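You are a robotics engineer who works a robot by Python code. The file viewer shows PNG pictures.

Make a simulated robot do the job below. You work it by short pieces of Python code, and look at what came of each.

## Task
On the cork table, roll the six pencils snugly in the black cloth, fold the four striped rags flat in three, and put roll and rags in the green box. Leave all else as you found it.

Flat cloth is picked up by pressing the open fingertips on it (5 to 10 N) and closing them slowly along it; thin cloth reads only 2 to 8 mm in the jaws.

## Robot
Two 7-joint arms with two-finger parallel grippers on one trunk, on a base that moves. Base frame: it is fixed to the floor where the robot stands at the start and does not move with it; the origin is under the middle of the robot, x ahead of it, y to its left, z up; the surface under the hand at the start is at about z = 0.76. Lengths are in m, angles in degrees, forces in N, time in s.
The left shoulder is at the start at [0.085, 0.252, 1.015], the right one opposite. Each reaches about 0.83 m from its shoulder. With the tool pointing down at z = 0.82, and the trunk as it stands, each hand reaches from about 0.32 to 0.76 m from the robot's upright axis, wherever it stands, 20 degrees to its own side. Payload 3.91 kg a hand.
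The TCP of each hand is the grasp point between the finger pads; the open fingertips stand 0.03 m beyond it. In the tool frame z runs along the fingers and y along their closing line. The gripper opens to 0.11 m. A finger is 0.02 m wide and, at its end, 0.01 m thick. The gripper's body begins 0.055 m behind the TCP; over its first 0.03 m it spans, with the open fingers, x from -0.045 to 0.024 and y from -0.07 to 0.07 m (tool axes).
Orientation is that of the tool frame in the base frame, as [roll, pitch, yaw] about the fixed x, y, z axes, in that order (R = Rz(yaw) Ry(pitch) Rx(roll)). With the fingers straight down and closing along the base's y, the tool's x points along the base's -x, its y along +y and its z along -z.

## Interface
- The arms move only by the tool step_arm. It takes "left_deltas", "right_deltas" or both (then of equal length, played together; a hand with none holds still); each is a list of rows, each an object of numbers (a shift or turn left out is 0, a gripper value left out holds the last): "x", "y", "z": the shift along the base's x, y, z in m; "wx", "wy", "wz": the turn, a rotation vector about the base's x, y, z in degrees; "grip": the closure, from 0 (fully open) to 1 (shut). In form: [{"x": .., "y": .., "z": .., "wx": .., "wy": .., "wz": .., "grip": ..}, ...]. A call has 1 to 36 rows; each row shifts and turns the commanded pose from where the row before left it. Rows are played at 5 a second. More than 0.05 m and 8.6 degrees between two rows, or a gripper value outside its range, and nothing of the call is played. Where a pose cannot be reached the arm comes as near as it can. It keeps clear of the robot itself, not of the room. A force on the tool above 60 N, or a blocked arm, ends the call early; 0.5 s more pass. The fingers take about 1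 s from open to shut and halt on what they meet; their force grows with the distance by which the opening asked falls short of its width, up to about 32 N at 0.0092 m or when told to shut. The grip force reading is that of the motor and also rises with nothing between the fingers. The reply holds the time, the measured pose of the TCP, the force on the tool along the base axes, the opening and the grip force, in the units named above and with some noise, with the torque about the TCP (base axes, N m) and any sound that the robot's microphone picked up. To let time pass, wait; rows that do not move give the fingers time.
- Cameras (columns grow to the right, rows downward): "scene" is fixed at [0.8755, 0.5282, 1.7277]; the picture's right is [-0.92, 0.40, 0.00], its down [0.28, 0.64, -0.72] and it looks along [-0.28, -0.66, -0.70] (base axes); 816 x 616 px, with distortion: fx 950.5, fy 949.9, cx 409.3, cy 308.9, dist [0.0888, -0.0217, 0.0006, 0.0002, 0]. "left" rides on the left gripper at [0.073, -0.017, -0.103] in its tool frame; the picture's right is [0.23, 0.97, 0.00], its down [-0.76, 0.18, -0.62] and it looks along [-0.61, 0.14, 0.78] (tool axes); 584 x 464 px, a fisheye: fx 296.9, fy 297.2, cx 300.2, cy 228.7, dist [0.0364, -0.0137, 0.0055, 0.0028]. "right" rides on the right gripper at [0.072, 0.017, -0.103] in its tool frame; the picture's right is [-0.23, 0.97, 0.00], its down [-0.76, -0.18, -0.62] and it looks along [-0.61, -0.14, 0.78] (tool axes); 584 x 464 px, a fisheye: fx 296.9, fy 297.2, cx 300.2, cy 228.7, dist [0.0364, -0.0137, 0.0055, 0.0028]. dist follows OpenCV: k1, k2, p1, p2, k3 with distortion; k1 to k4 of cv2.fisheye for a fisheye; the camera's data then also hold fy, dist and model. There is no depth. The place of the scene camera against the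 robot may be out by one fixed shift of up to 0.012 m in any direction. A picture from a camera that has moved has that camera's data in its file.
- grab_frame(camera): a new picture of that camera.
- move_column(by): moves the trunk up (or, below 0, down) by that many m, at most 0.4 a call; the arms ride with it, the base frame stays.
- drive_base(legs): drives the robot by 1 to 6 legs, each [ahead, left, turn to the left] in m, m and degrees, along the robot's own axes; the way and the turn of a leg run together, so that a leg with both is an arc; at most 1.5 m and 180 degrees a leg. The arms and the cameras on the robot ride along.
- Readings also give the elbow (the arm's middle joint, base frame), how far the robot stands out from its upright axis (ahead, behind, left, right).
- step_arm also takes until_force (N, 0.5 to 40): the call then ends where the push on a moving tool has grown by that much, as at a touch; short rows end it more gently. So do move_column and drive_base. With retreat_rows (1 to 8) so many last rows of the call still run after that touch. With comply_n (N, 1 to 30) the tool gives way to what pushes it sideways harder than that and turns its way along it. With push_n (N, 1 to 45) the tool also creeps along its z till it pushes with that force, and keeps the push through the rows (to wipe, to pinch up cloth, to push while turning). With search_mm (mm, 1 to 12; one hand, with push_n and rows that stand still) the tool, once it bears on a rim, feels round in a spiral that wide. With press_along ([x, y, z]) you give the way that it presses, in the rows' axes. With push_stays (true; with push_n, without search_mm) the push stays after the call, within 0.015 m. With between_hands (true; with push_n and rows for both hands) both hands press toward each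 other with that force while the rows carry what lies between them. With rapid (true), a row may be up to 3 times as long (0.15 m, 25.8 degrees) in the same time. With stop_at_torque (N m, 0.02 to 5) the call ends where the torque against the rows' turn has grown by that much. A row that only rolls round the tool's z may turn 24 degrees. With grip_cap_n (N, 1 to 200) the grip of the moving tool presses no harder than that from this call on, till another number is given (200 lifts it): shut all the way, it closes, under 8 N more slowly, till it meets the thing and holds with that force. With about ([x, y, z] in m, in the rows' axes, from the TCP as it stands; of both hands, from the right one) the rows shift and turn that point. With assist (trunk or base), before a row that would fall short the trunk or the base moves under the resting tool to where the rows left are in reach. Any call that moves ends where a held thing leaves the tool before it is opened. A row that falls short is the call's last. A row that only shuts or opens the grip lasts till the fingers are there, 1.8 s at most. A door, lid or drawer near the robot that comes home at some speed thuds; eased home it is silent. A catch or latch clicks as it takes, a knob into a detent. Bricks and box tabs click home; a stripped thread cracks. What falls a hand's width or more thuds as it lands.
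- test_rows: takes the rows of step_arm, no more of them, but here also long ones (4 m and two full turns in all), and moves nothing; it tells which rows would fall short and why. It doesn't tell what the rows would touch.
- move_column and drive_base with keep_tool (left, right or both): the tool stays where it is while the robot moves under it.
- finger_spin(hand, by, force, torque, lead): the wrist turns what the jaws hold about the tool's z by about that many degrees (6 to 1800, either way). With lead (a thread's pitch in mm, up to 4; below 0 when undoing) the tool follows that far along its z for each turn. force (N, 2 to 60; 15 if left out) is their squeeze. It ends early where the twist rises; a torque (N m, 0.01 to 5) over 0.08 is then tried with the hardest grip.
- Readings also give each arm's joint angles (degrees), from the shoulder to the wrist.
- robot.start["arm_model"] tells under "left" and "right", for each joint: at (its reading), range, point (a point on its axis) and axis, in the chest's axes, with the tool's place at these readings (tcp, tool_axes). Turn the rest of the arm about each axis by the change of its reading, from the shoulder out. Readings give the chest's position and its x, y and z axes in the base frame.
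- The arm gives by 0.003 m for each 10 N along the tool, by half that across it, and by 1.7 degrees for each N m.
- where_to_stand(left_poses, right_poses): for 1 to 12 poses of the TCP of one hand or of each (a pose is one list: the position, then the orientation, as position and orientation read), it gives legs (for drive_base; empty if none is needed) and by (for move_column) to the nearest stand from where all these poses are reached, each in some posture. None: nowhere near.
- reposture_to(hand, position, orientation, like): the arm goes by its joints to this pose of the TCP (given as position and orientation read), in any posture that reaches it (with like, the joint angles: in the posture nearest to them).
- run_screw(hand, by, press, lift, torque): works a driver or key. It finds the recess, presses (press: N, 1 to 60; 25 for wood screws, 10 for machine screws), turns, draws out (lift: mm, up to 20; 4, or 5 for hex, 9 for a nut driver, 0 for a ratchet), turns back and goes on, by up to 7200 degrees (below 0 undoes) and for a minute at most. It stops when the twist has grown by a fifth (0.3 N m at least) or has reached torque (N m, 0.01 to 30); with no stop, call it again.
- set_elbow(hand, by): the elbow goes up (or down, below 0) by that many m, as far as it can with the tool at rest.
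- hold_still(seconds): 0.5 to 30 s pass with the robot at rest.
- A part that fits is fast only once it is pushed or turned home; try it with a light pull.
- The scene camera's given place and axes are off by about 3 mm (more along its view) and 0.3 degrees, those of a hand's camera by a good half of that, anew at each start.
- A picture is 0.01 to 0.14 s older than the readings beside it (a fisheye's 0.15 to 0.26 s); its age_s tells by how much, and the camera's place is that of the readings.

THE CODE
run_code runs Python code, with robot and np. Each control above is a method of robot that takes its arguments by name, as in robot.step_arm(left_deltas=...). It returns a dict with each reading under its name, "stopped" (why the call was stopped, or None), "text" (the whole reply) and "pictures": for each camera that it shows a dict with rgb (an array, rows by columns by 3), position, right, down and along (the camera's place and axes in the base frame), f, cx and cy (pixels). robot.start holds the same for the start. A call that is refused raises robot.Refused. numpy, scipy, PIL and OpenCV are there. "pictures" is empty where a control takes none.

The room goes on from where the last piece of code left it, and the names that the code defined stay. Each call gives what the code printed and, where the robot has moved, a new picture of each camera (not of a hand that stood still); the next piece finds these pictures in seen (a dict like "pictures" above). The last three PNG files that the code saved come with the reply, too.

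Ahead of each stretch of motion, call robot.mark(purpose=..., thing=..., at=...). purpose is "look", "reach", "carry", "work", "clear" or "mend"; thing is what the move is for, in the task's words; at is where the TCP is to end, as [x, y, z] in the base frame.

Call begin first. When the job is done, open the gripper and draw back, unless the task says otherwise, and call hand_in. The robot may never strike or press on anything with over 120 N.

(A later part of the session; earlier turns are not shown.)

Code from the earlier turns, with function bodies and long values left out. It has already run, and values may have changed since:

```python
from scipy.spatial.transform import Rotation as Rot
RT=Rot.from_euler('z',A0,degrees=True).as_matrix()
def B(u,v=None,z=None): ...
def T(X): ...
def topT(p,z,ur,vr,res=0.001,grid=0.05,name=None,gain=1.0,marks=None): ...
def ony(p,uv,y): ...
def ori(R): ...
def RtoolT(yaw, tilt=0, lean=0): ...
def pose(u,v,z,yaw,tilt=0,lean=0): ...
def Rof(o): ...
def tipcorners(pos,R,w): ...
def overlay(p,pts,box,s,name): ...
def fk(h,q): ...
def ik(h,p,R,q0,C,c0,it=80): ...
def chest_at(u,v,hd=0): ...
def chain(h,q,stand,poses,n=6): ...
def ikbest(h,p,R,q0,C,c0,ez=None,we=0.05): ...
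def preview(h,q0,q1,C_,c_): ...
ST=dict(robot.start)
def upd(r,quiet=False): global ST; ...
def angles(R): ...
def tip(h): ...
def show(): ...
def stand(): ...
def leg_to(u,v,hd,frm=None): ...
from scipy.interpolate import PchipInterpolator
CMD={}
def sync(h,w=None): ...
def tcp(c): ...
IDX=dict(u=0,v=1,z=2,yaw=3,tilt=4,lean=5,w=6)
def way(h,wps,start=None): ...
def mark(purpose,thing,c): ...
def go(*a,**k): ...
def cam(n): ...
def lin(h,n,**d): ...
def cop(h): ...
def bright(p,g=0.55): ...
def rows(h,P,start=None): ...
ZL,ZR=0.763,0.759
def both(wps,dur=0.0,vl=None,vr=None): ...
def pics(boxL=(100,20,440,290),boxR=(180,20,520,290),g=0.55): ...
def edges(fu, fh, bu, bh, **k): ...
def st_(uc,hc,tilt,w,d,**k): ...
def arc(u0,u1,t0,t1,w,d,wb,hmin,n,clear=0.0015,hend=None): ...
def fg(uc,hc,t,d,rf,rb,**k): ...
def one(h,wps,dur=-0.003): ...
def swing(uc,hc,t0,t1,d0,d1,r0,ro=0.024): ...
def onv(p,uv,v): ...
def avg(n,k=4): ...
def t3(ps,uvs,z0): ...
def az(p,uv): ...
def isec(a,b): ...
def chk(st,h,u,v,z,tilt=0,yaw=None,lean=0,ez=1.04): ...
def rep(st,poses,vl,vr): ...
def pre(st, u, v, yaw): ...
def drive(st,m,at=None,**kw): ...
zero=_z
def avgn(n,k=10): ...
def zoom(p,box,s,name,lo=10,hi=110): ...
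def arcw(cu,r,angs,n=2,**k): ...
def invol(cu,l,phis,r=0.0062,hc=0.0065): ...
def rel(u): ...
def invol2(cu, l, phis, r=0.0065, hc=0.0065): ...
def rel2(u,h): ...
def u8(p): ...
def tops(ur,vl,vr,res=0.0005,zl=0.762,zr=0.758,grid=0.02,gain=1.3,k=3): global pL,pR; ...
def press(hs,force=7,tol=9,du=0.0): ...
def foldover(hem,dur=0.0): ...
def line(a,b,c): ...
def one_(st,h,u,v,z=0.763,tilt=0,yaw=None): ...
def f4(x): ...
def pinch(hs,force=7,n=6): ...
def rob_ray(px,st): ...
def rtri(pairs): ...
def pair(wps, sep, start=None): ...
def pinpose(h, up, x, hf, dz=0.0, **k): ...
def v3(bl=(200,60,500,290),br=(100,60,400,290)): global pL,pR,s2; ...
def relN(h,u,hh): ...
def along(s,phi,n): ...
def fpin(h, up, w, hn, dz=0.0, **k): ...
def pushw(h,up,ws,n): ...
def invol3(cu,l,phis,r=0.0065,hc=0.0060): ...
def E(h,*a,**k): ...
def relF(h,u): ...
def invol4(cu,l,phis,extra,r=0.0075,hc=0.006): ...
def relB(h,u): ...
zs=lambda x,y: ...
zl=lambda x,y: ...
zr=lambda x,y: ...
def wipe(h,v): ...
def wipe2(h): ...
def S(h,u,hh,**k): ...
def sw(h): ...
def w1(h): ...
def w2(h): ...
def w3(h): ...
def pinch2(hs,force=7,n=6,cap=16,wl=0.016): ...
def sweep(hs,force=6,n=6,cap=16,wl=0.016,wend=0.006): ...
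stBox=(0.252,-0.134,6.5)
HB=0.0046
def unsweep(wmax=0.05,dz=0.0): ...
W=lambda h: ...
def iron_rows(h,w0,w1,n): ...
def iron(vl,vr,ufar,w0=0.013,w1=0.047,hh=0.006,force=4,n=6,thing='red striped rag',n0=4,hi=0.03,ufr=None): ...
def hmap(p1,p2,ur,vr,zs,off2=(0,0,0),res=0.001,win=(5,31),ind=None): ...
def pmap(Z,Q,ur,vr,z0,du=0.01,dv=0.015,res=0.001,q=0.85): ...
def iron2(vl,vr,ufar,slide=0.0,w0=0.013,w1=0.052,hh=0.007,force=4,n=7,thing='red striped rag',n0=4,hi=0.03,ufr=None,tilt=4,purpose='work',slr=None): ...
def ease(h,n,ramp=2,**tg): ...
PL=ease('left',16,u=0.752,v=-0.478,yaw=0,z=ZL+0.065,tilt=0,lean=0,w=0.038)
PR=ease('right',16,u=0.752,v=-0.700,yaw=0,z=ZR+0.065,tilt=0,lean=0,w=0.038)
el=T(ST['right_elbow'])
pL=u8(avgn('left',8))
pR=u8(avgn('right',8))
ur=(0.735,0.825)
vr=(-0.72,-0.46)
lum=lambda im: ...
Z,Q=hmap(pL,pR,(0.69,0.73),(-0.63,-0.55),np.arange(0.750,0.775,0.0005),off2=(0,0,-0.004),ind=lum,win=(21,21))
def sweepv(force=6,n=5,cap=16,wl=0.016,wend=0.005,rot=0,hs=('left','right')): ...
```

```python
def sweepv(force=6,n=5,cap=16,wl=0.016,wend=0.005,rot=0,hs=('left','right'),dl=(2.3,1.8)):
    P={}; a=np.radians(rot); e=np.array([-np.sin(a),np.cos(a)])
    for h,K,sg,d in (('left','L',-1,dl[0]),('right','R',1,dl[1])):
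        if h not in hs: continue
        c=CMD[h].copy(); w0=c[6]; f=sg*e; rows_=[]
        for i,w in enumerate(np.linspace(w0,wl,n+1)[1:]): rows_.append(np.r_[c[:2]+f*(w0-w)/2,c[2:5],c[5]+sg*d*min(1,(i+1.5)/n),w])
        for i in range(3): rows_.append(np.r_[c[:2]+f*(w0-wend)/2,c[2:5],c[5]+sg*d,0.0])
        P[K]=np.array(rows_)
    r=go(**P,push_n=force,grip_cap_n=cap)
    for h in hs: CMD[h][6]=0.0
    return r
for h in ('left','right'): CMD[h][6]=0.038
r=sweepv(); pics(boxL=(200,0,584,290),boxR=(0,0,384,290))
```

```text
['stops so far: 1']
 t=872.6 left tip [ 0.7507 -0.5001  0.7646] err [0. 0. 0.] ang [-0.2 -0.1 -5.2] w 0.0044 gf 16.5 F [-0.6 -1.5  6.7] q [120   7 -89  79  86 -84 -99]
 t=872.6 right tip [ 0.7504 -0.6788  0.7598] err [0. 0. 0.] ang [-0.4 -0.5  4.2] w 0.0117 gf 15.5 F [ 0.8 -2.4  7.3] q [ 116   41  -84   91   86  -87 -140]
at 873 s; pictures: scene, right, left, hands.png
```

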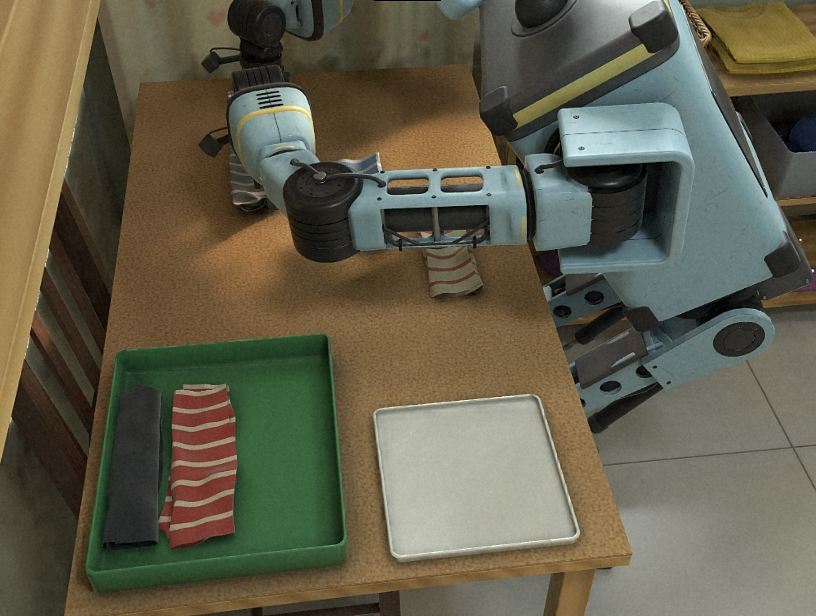

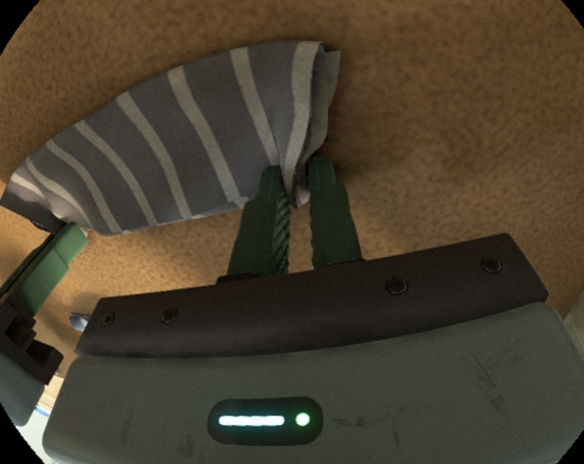

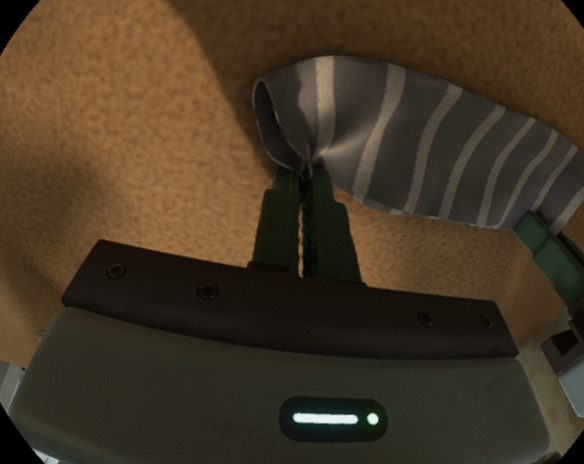

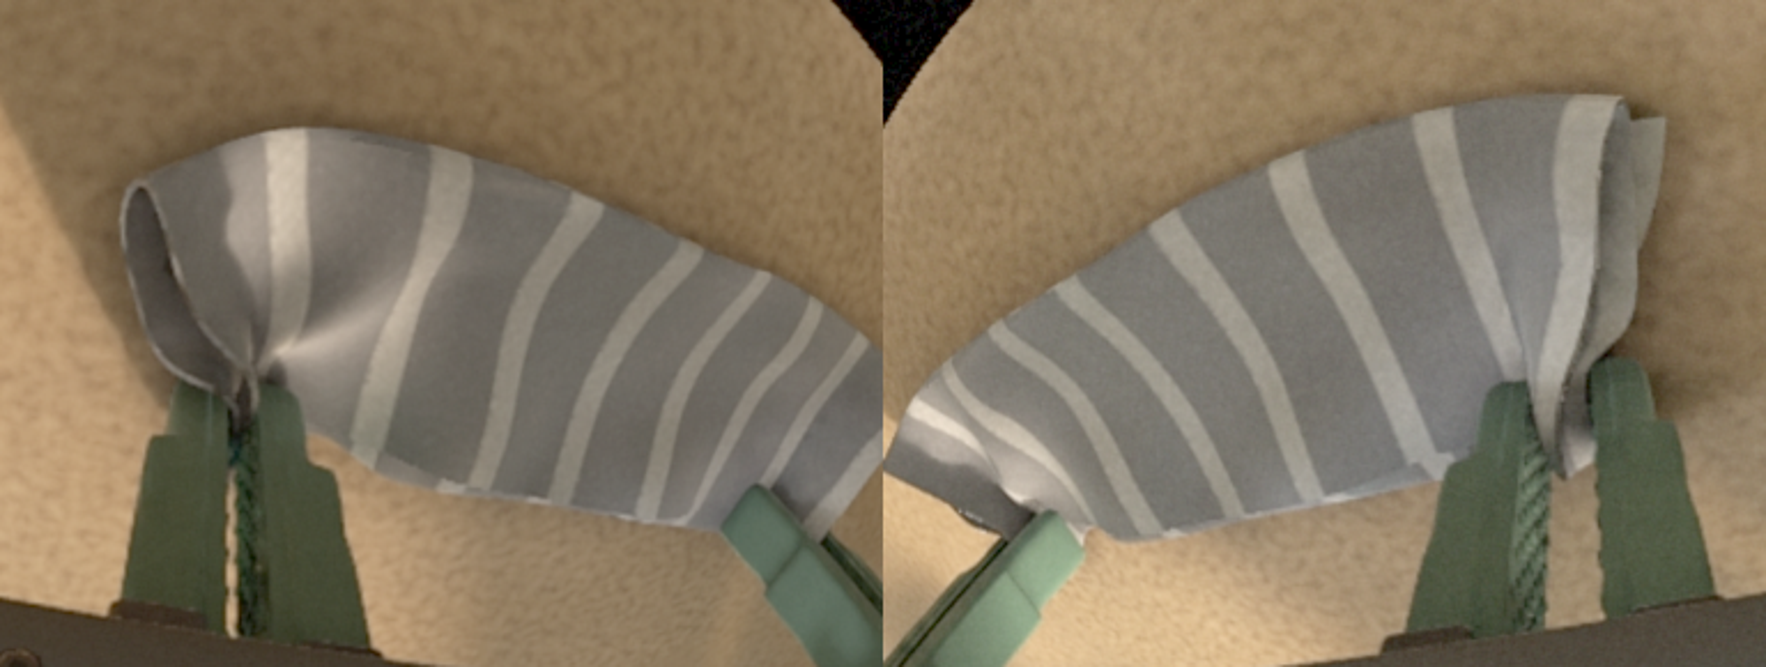

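```python
for h in ('left','right'): CMD[h][6]=0.0; CMD[h][2]-=0.002
r=go(L=[dict(dz=0.005,n=2),dict(n=1),dict(dz=0.020,du=0.004,n=3),dict(n=1)],R=[dict(dz=0.005,n=2),dict(n=1),dict(dz=0.020,du=0.004,n=3),dict(n=1)],m=('carry','gray striped rag'))
pics(boxL=(200,0,584,290),boxR=(0,0,384,290))
```

```text
['stops so far: 1']
 t=874.1 left tip [ 0.7546 -0.4994  0.786 ] err [-0.1  0.7 -1.6] ang [-0.2  0.  -5.2] w 0.0031 gf 16.3 F [-0.6 -1.1 -0.6] q [ 121    7  -88   78   87  -86 -100]
 t=874.1 right tip [ 0.7547 -0.6776  0.7815] err [ 0.2  1.2 -1.3] ang [-0.3 -0.1  4.3] w 0.0114 gf 15.5 F [0.1 0.4 0.4] q [ 117   40  -82   90   88  -90 -140]
at 874 s; pictures: scene, right, left, hands.png
```

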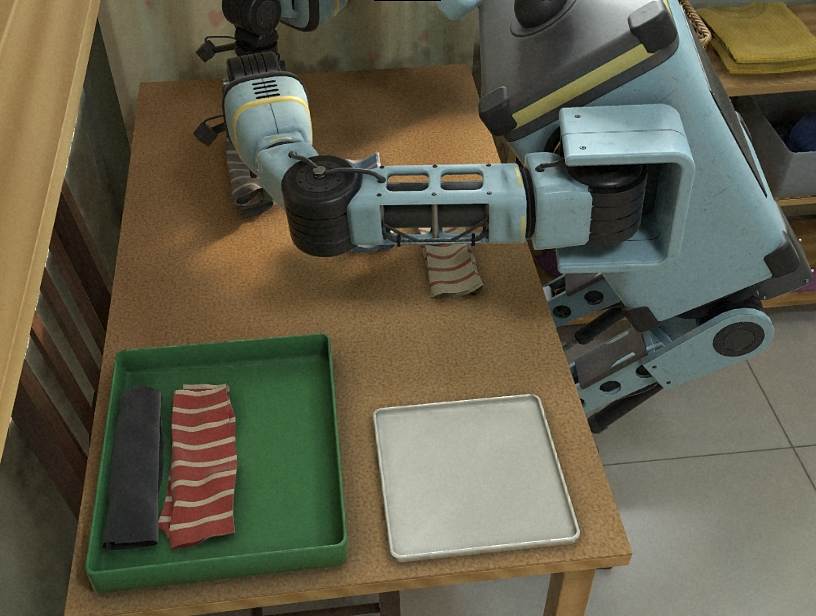

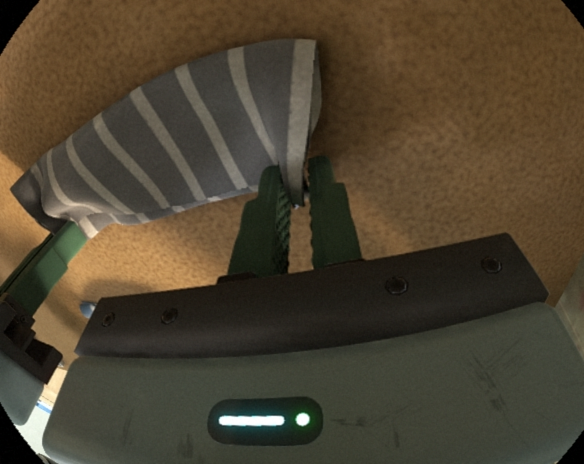

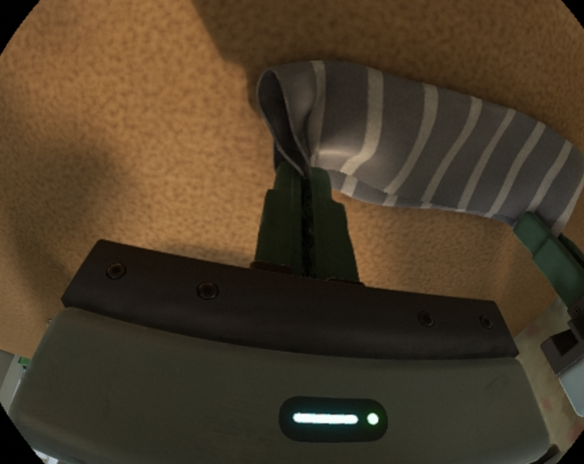

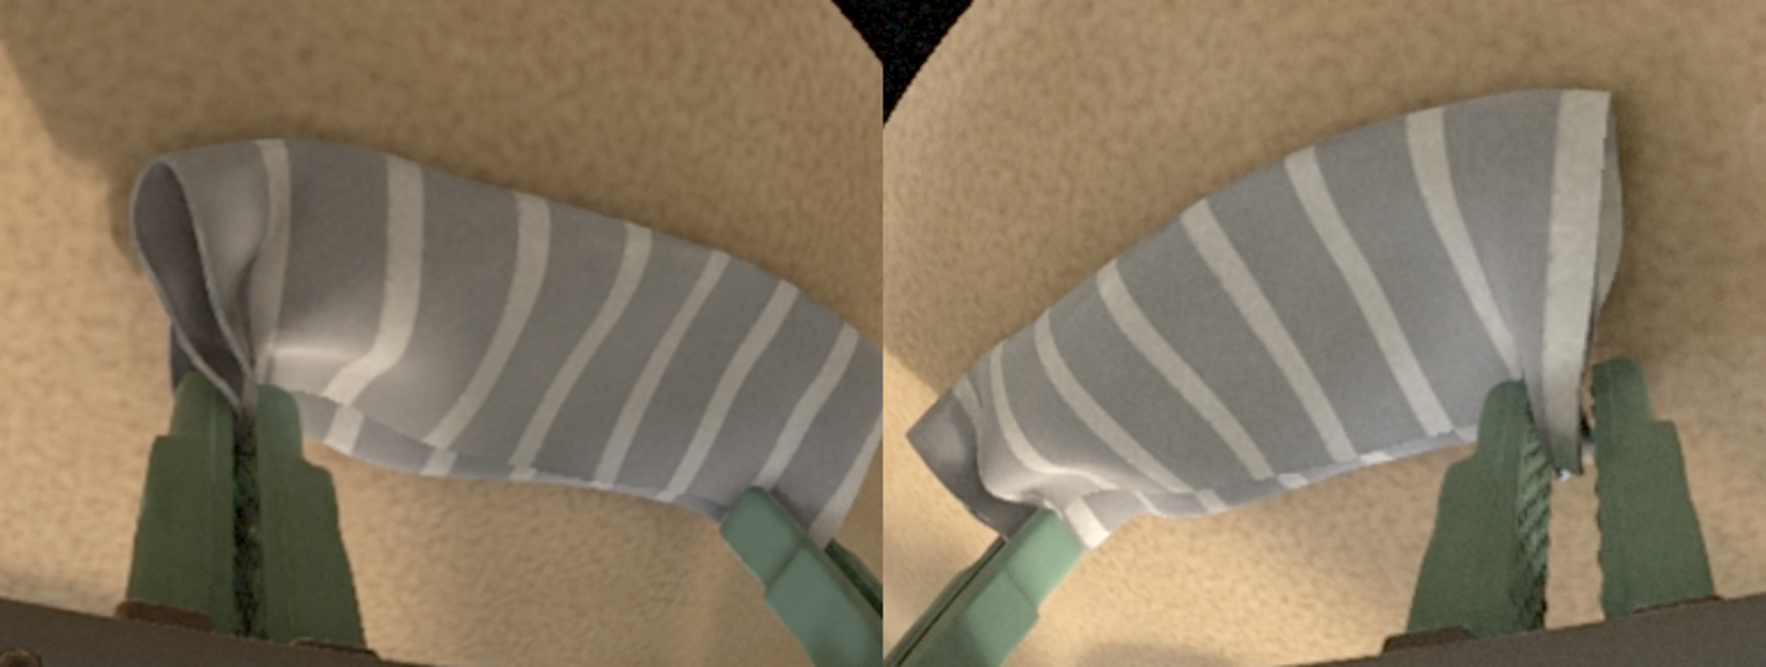

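```python
pL=u8(avgn('left',10)); pR=u8(avgn('right',10))
zoom(pL,(245,50,400,250),6,'l.png',10,120); zoom(pR,(215,100,350,250),7,'r.png',10,130); zoom(pR,(0,140,140,270),7,'r2.png',10,150)
```

```text
at 874 s; pictures: l.png, r.png, r2.png
```

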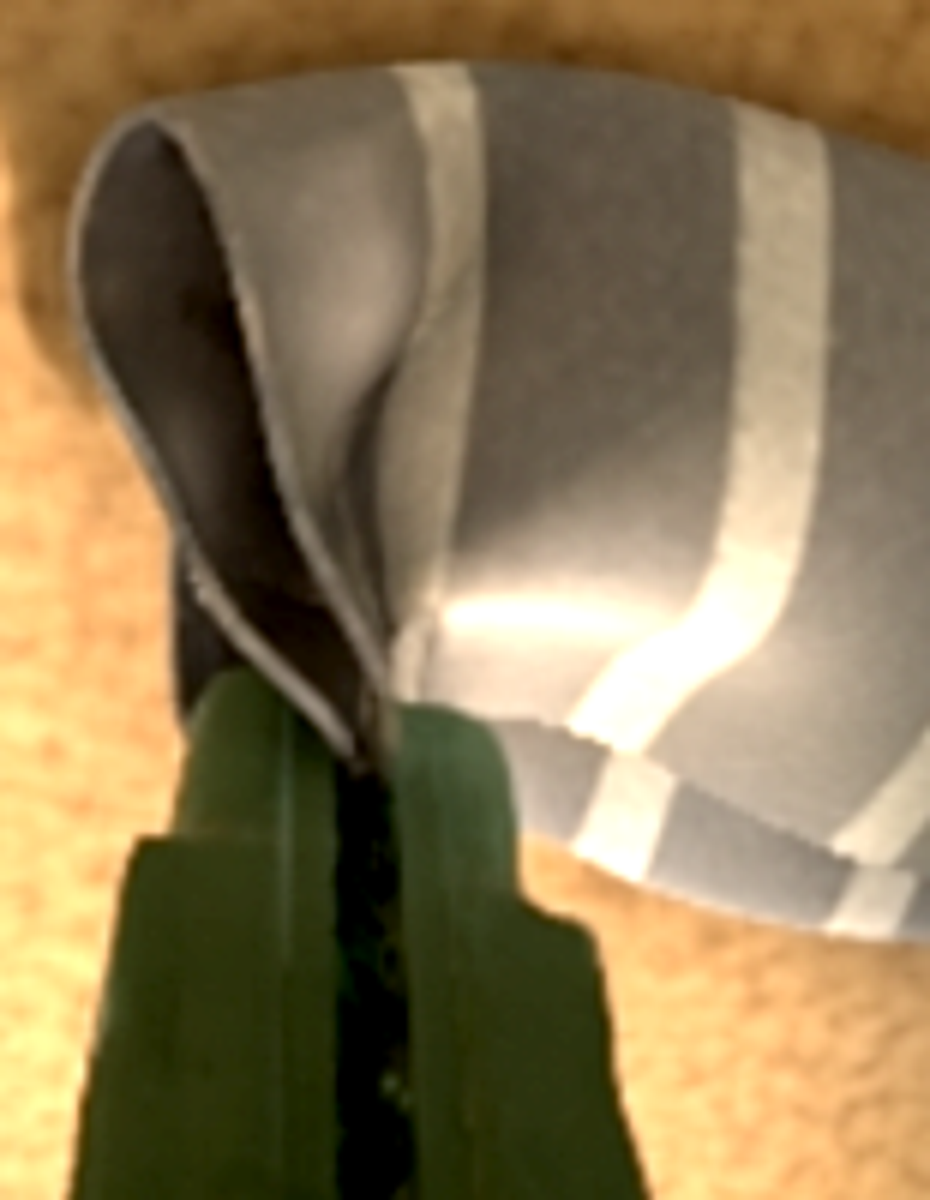

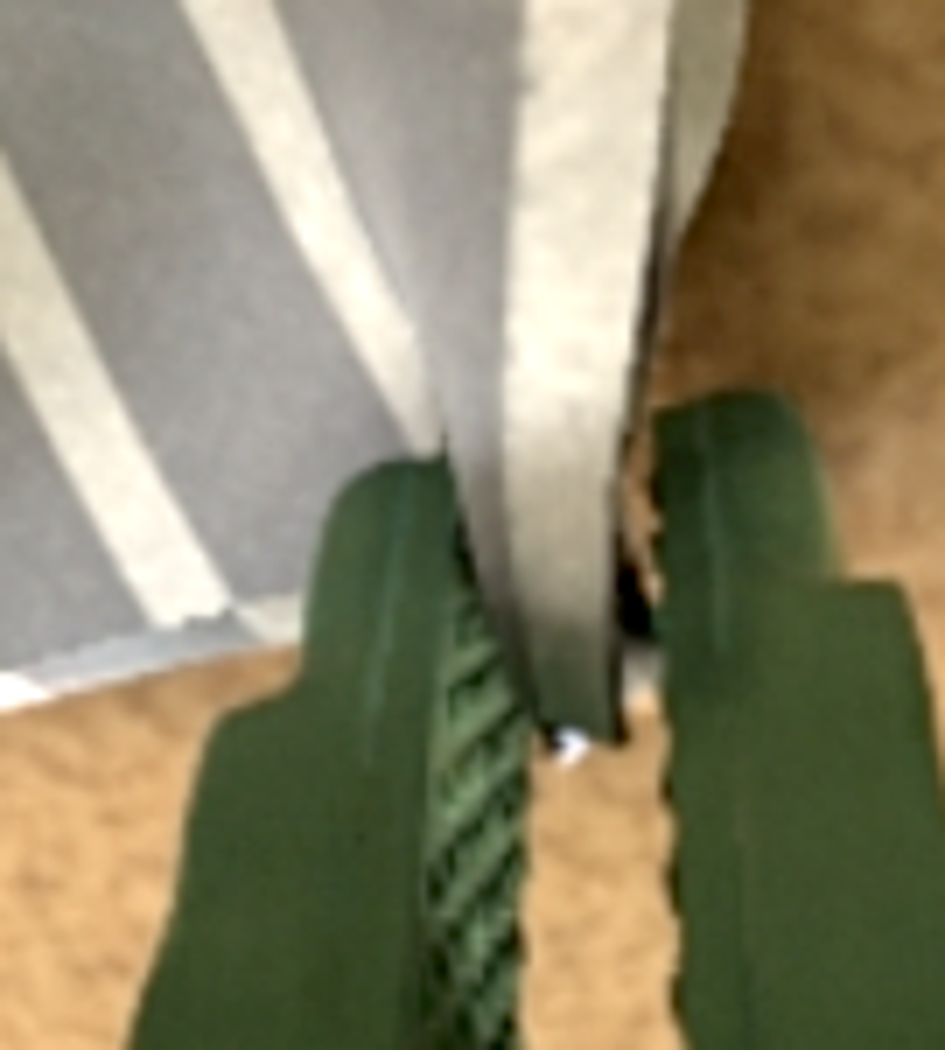

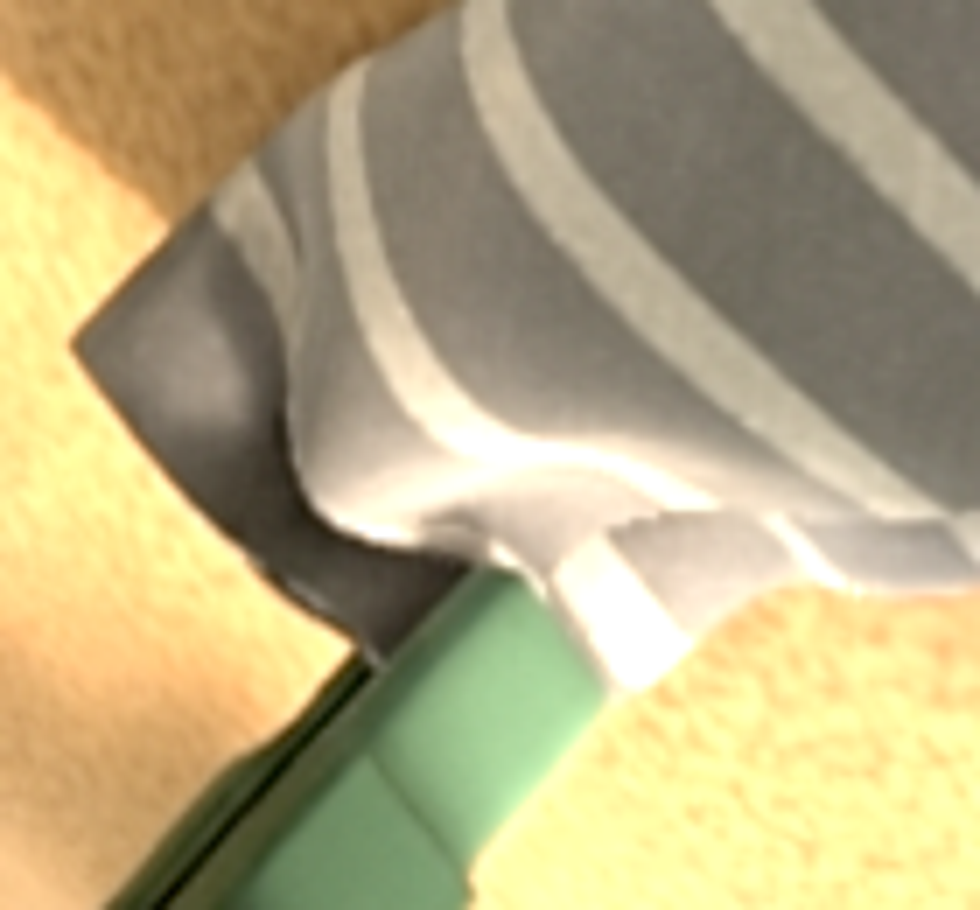

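```python
r=go(R=[dict(n=5)],grip_cap_n=200,m=('work','gray striped rag'))
pics(boxL=(200,0,584,290),boxR=(0,0,384,290))
```

```text
['stops so far: 1']
 t=875.2 right tip [ 0.7543 -0.6775  0.7815] err [-0.1  1.3 -1.3] ang [-0.3 -0.2  4.5] w 0.0096 gf 31.8 F [0.3 0.4 0.4] q [ 117   40  -82   90   88  -90 -140]
at 875 s; pictures: scene, hands.png
```

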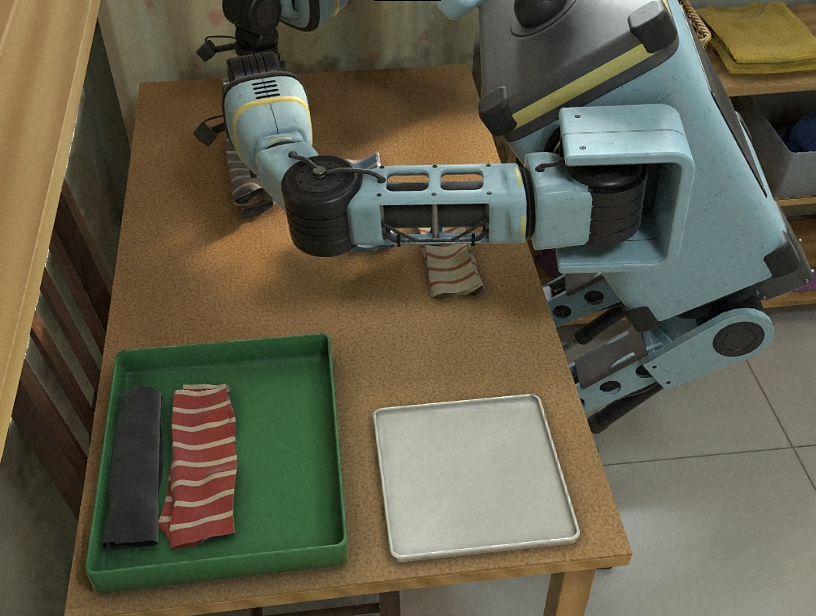

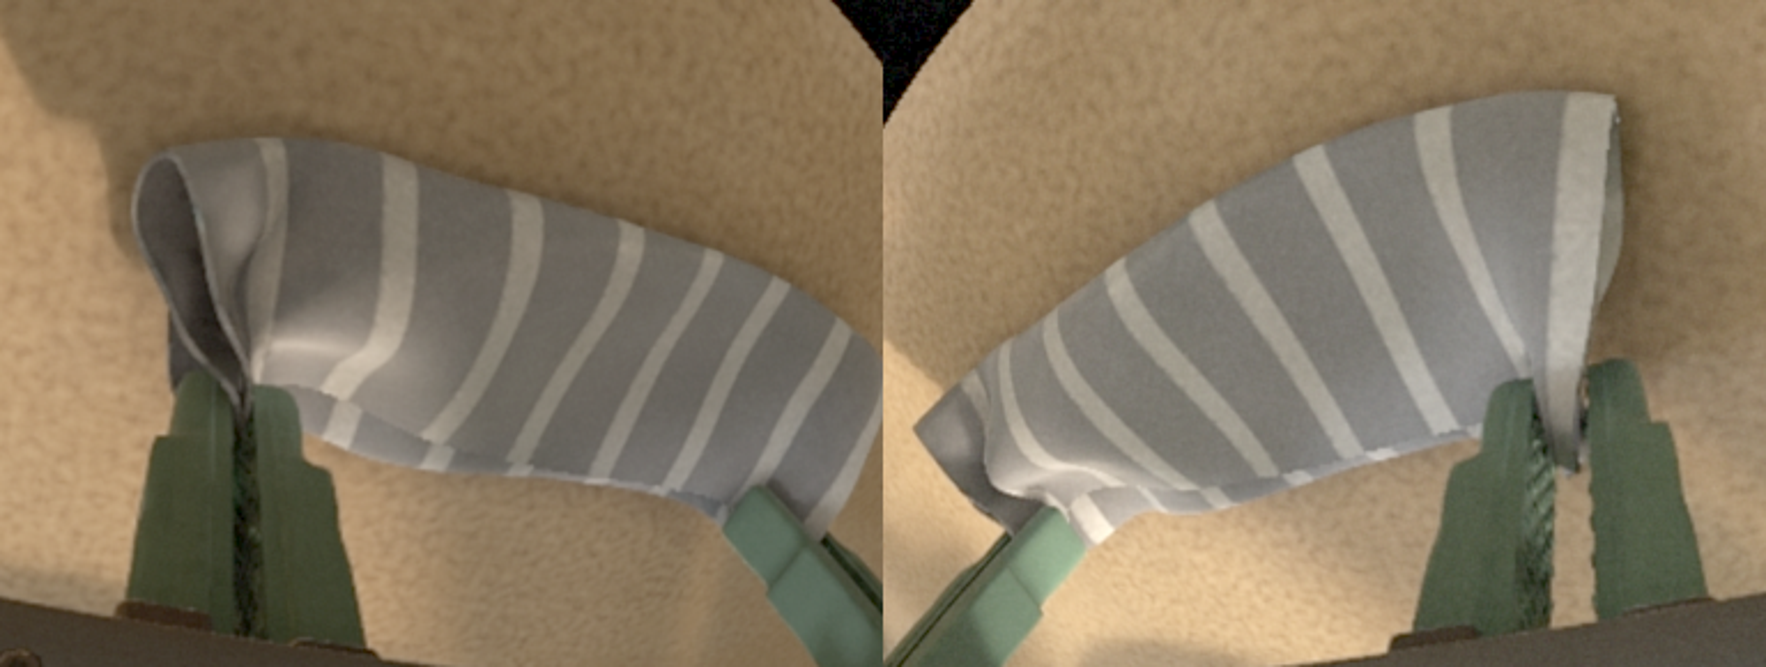

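```python
def pair2(wps):
    # rigid two-hand path for hands that close along the fold; keys u,v,h,rot,sep,tilt (about the line of the hands)
    cl,cr=CMD['left'],CMD['right']; mid=(cl[:2]+cr[:2])/2; d=cl[:2]-cr[:2]
    rot0=np.degrees(np.arctan2(-d[0],d[1])); c=dict(u=mid[0],v=mid[1],h=((cl[2]-ZL)+(cr[2]-ZR))/2,rot=rot0,sep=np.linalg.norm(d),tilt=0.0,offz=((cl[2]-ZL)-(cr[2]-ZR))/2)
    keys=list(c); ts=[0]; cs=[[c[k] for k in keys]]
    for wp in wps:
        for k,x in wp.items():
            if k in c: c[k]=x
            elif k[0]=='d' and k[1:] in c: c[k[1:]]+=x
        ts.append(ts[-1]+wp['n']); cs.append([c[k] for k in keys])
    A=PchipInterpolator(ts,np.array(cs))(np.arange(1,ts[-1]+1)); out={'L':[],'R':[]}
    for u,v,h,rot,s,tl,oz in A:
        a=np.radians(rot); e=np.array([-np.sin(a),np.cos(a)])
        for K,c0,sg,Z0 in (('L',cl,1,ZL),('R',cr,-1,ZR)):
            Rt=Rot.from_rotvec(np.radians(tl)*np.r_[e,0]).as_matrix()@Rot.from_euler('z',rot-rot0,degrees=True).as_matrix()
            ang=list(angles(RT@Rt@RT.T@RtoolT(*c0[3:6]))); ang[0]+=360*round((c0[3]-ang[0])/360)
            out[K].append(np.r_[np.array([u,v])+sg*e*s/2,Z0+h+sg*oz,ang,c0[6]])
    return {k:np.array(x) for k,x in out.items()}
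P=pair2([dict(h=0.045,du=0.012,n=3),dict(h=0.075,du=0.02,n=3),dict(n=1)]); print(P['L'][-1].round(3),P['R'][-1].round(3))
r=go(**P,m=('carry','gray striped rag')); pics(boxL=(200,0,584,290),boxR=(0,0,384,290))
```

```text
[ 0.787 -0.5    0.838 -0.208 -0.081 -5.2    0.   ] [ 0.786 -0.679  0.834 -0.362 -0.528  4.197  0.   ]
   ['stops so far: 1']
 t=876.9 left tip [ 0.7868 -0.4992  0.8367] err [ 0.1  0.9 -1.7] ang [-0.2  0.  -5.2] w 0.0031 gf 17.0 F [-0.4 -0.7 -0.6] q [ 125    5  -84   70   90  -91 -106]
 t=876.9 right tip [ 0.7864 -0.6775  0.8319] err [ 0.   1.2 -1.7] ang [-0.3 -0.2  4.5] w 0.0096 gf 32.3 F [0.3 0.4 0.2] q [ 122   35  -80   80   90  -95 -144]
at 877 s; pictures: scene, right, left, hands.png
```

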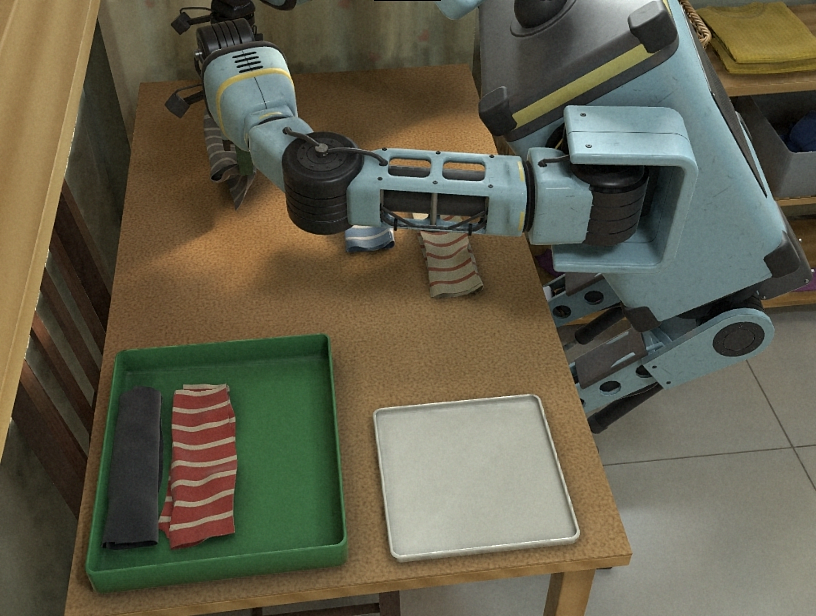

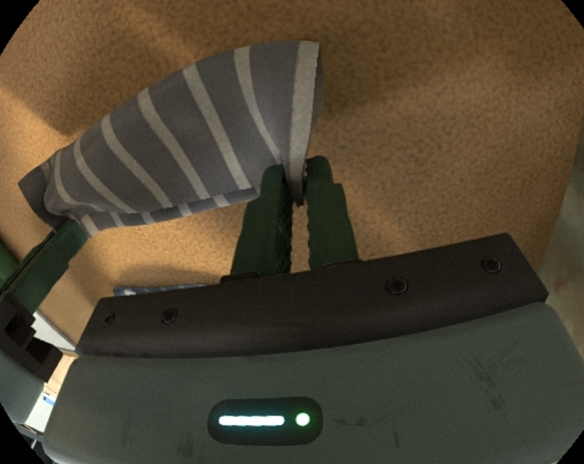

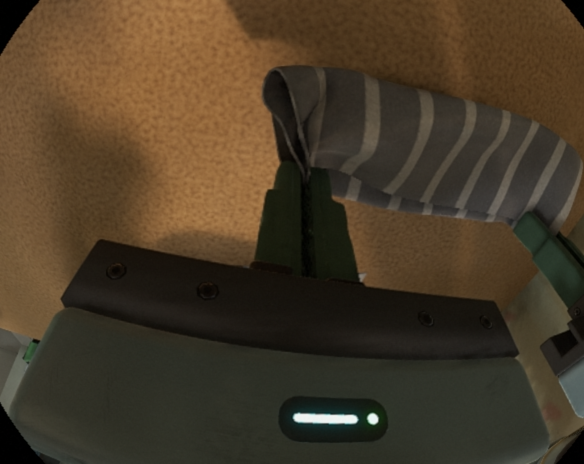

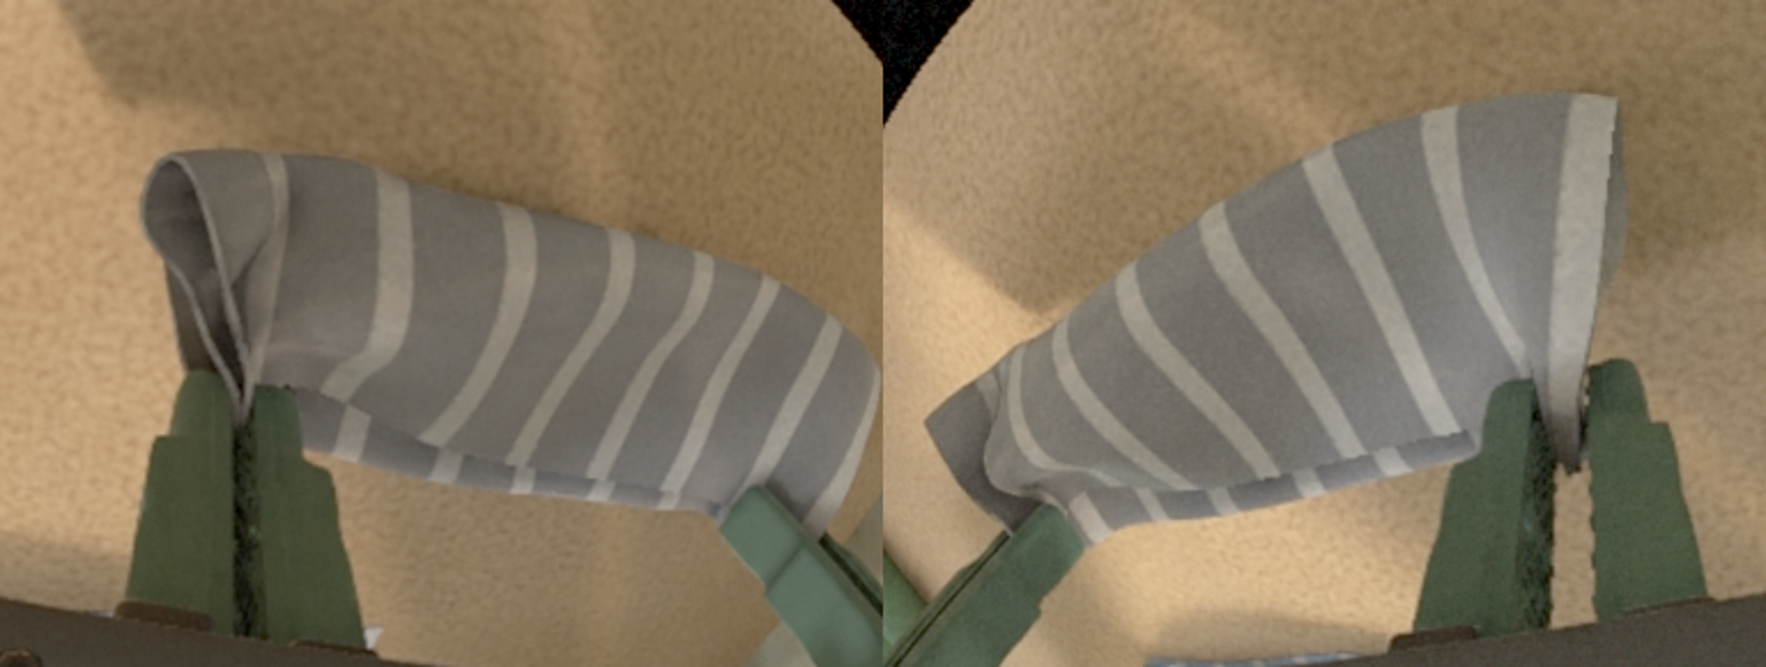

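```python
r=go(**pair2([dict(h=0.145,dv=0.07,du=0.005,n=5),dict(n=1)]),m=('carry','gray striped rag'),quiet=True)
drive(stBox,('carry','gray striped rag'),at=(0.82,-0.03,ZL+0.145))
show()
P=pair2([dict(u=0.838,v=0.001,rot=0,h=0.125,n=7),dict(u=0.828,h=HB+0.098,n=3),dict(n=1)]); go(**P,test=True)
```

```text
['stops so far: 1']
stopped None stand [ 0.252 -0.133  6.5  ]
 t=881.2 left tip [ 0.818  -0.0332  0.9063] ang [15.8 -1.5 -4.7] w 0.0031 gf 16.9 F [-0.8 -1.4 -0.7] q [ 131   15  -81   78   95  -97 -106] el [0.63 0.22 1.06]
 t=881.2 right tip [ 0.8659 -0.2052  0.9013] ang [15.8  1.   4.4] w 0.0096 gf 31.8 F [0.3 0.3 0.5] q [ 129   26  -79   77   94 -100 -137] el [ 0.69 -0.46  1.05]
every row is in reach
at 881 s; pictures: scene, right, left
```

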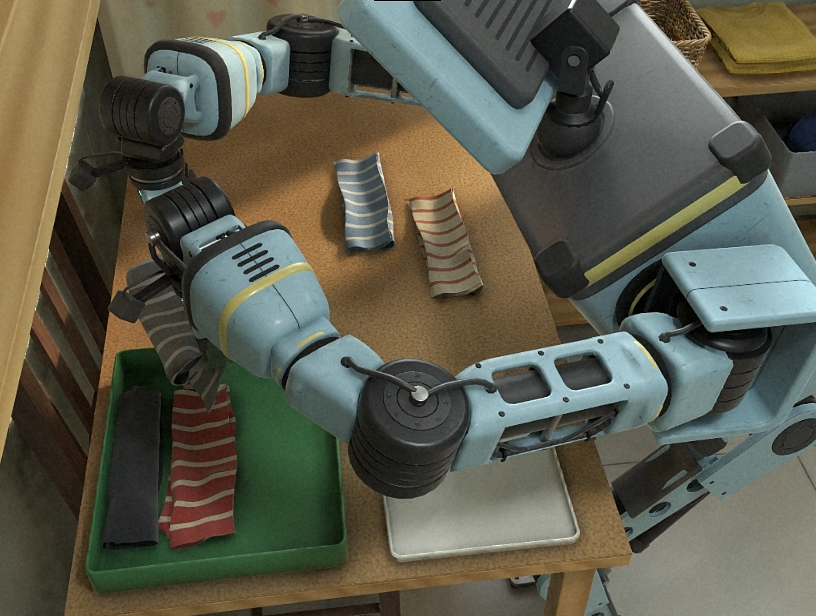

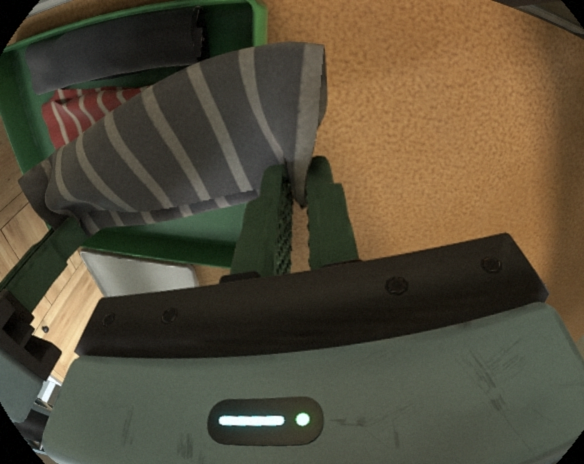

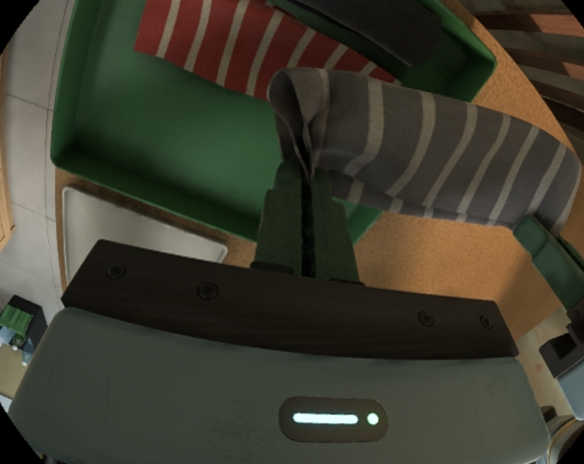

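```python
P=pair2([dict(u=0.826,v=0.001,rot=0,h=0.130,n=8),dict(u=0.815,h=HB+0.094,n=3),dict(n=1)])
r=go(**P,m=('carry','gray striped rag')); pics(boxL=(200,0,584,290),boxR=(0,0,384,290))
s=u8(avgn('scene',5)); zoom(s,(130,380,330,590),5,'s.png',5,170)
```

```text
['stops so far: 1']
 t=884.1 left tip [0.8148 0.0911 0.862 ] err [-0.2  0.8 -0.1] ang [ 0.3 -0.4 -5. ] w 0.0031 gf 15.7 F [-0.2 -1.4 -0.6] q [ 126   32  -80   86   93  -96 -132]
 t=884.1 right tip [ 0.8151 -0.0879  0.8572] err [0.1 0.4 0.1] ang [ 0.2 -0.1  4.5] w 0.0096 gf 32.4 F [0.3 0.4 0.6] q [ 126   14  -81   80   91  -95 -107]
at 884 s; pictures: scene, right, left, hands.png, s.png
```

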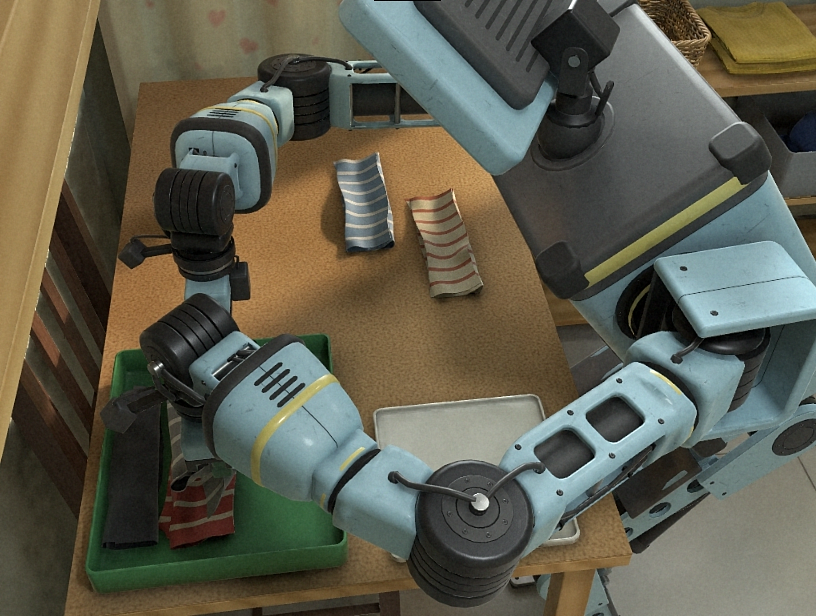

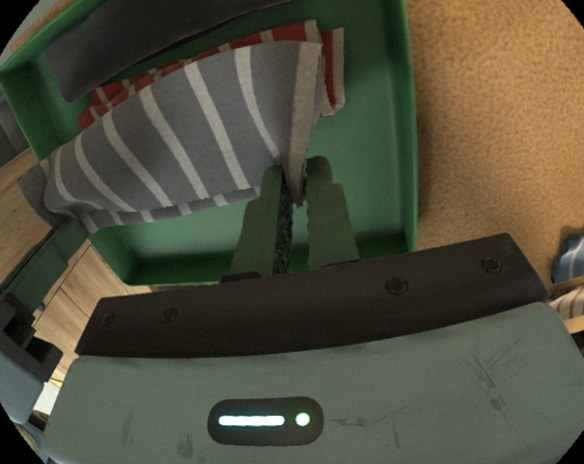

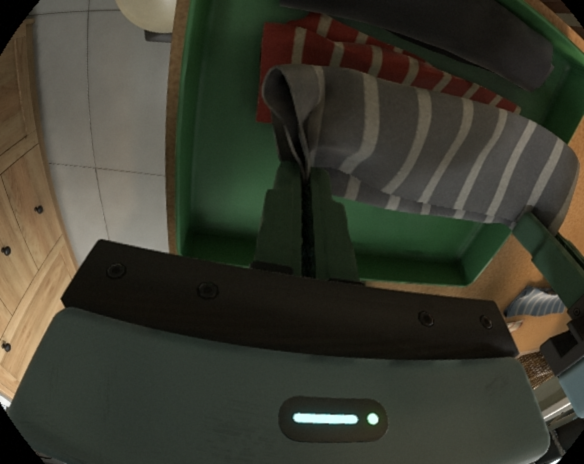

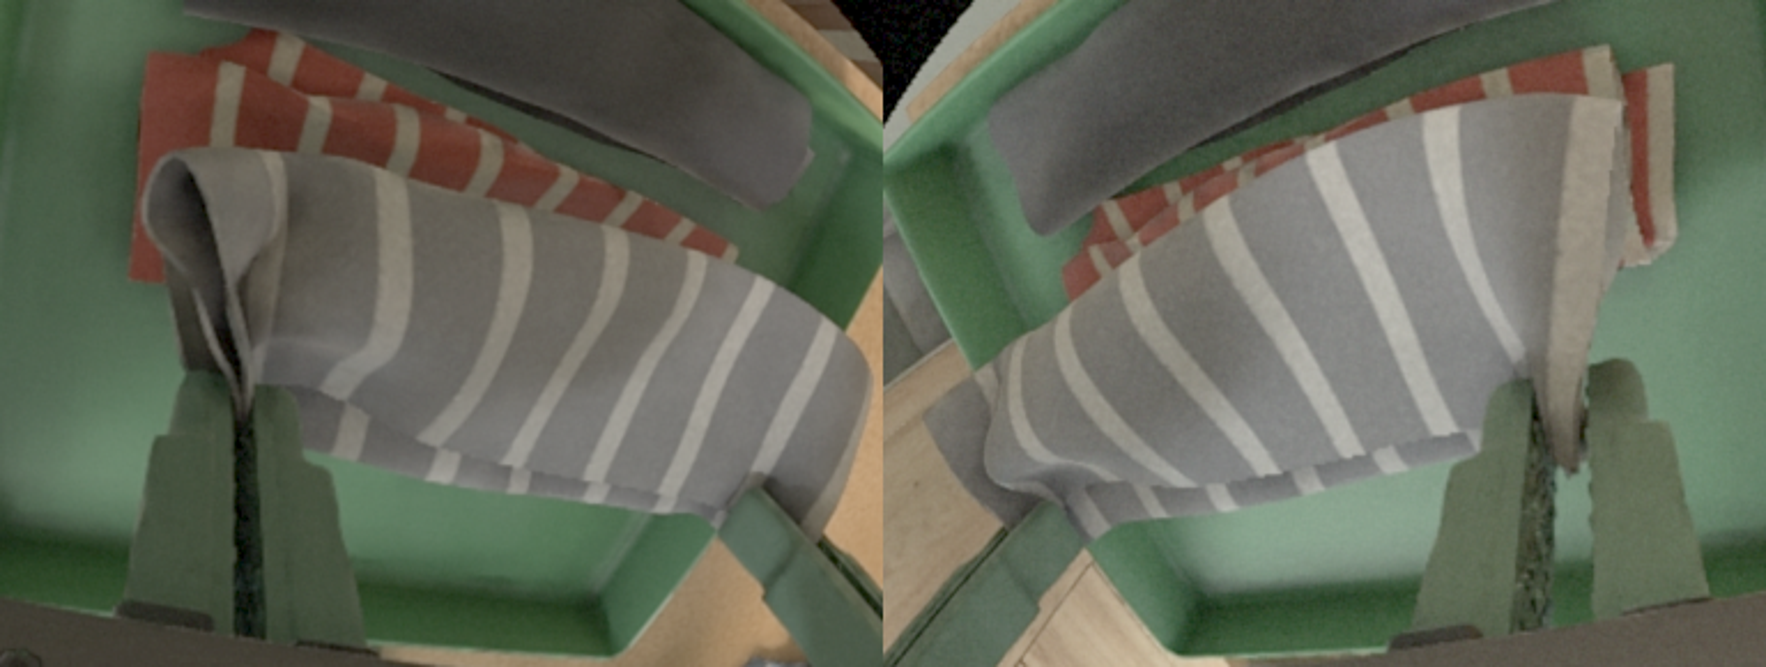

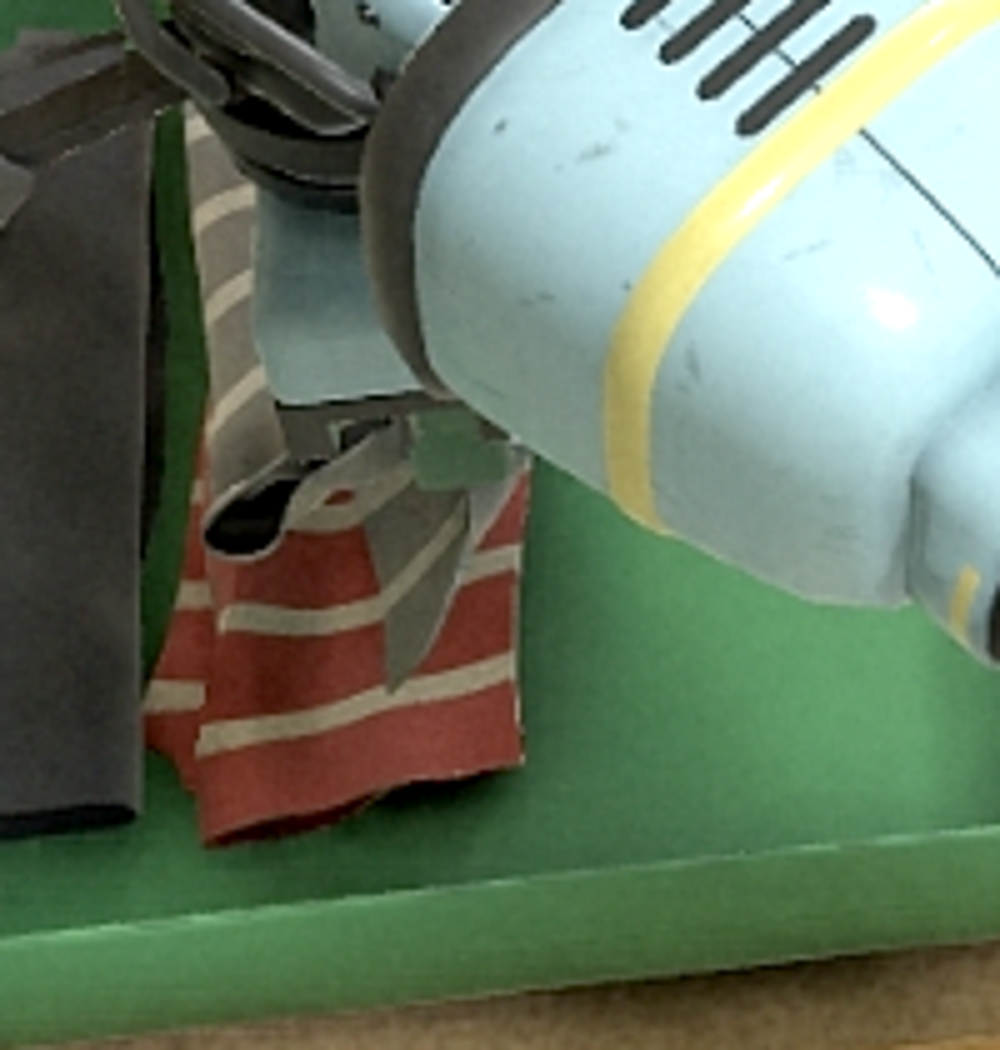

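```python
P=pair2([dict(u=0.790,h=HB+0.079,n=3),dict(u=0.764,h=HB+0.055,n=3),dict(u=0.742,h=HB+0.030,n=3),dict(u=0.727,h=HB+0.007,n=4),dict(n=1)])
r=go(**P,m=('carry','gray striped rag')); pics(boxL=(200,0,584,290),boxR=(0,0,384,290))
s=u8(avgn('scene',5)); zoom(s,(150,380,350,590),5,'s.png',5,170)
```

```text
['stops so far: 1']
 t=886.9 left tip [0.727  0.0914 0.7753] err [0.  1.2 0.2] ang [ 0.3 -0.3 -5. ] w 0.0031 gf 16.3 F [-0.3 -1.   0.1] q [ 116   43  -84  110   87  -88 -120]
 t=886.9 right tip [ 0.7269 -0.087   0.7707] err [-0.1  1.3  0.6] ang [ 0.3 -0.1  4.5] w 0.0096 gf 32.6 F [0.1 0.4 0.9] q [118  18 -87 101  84 -88 -91]
at 887 s; pictures: scene, right, left, hands.png, s.png
```

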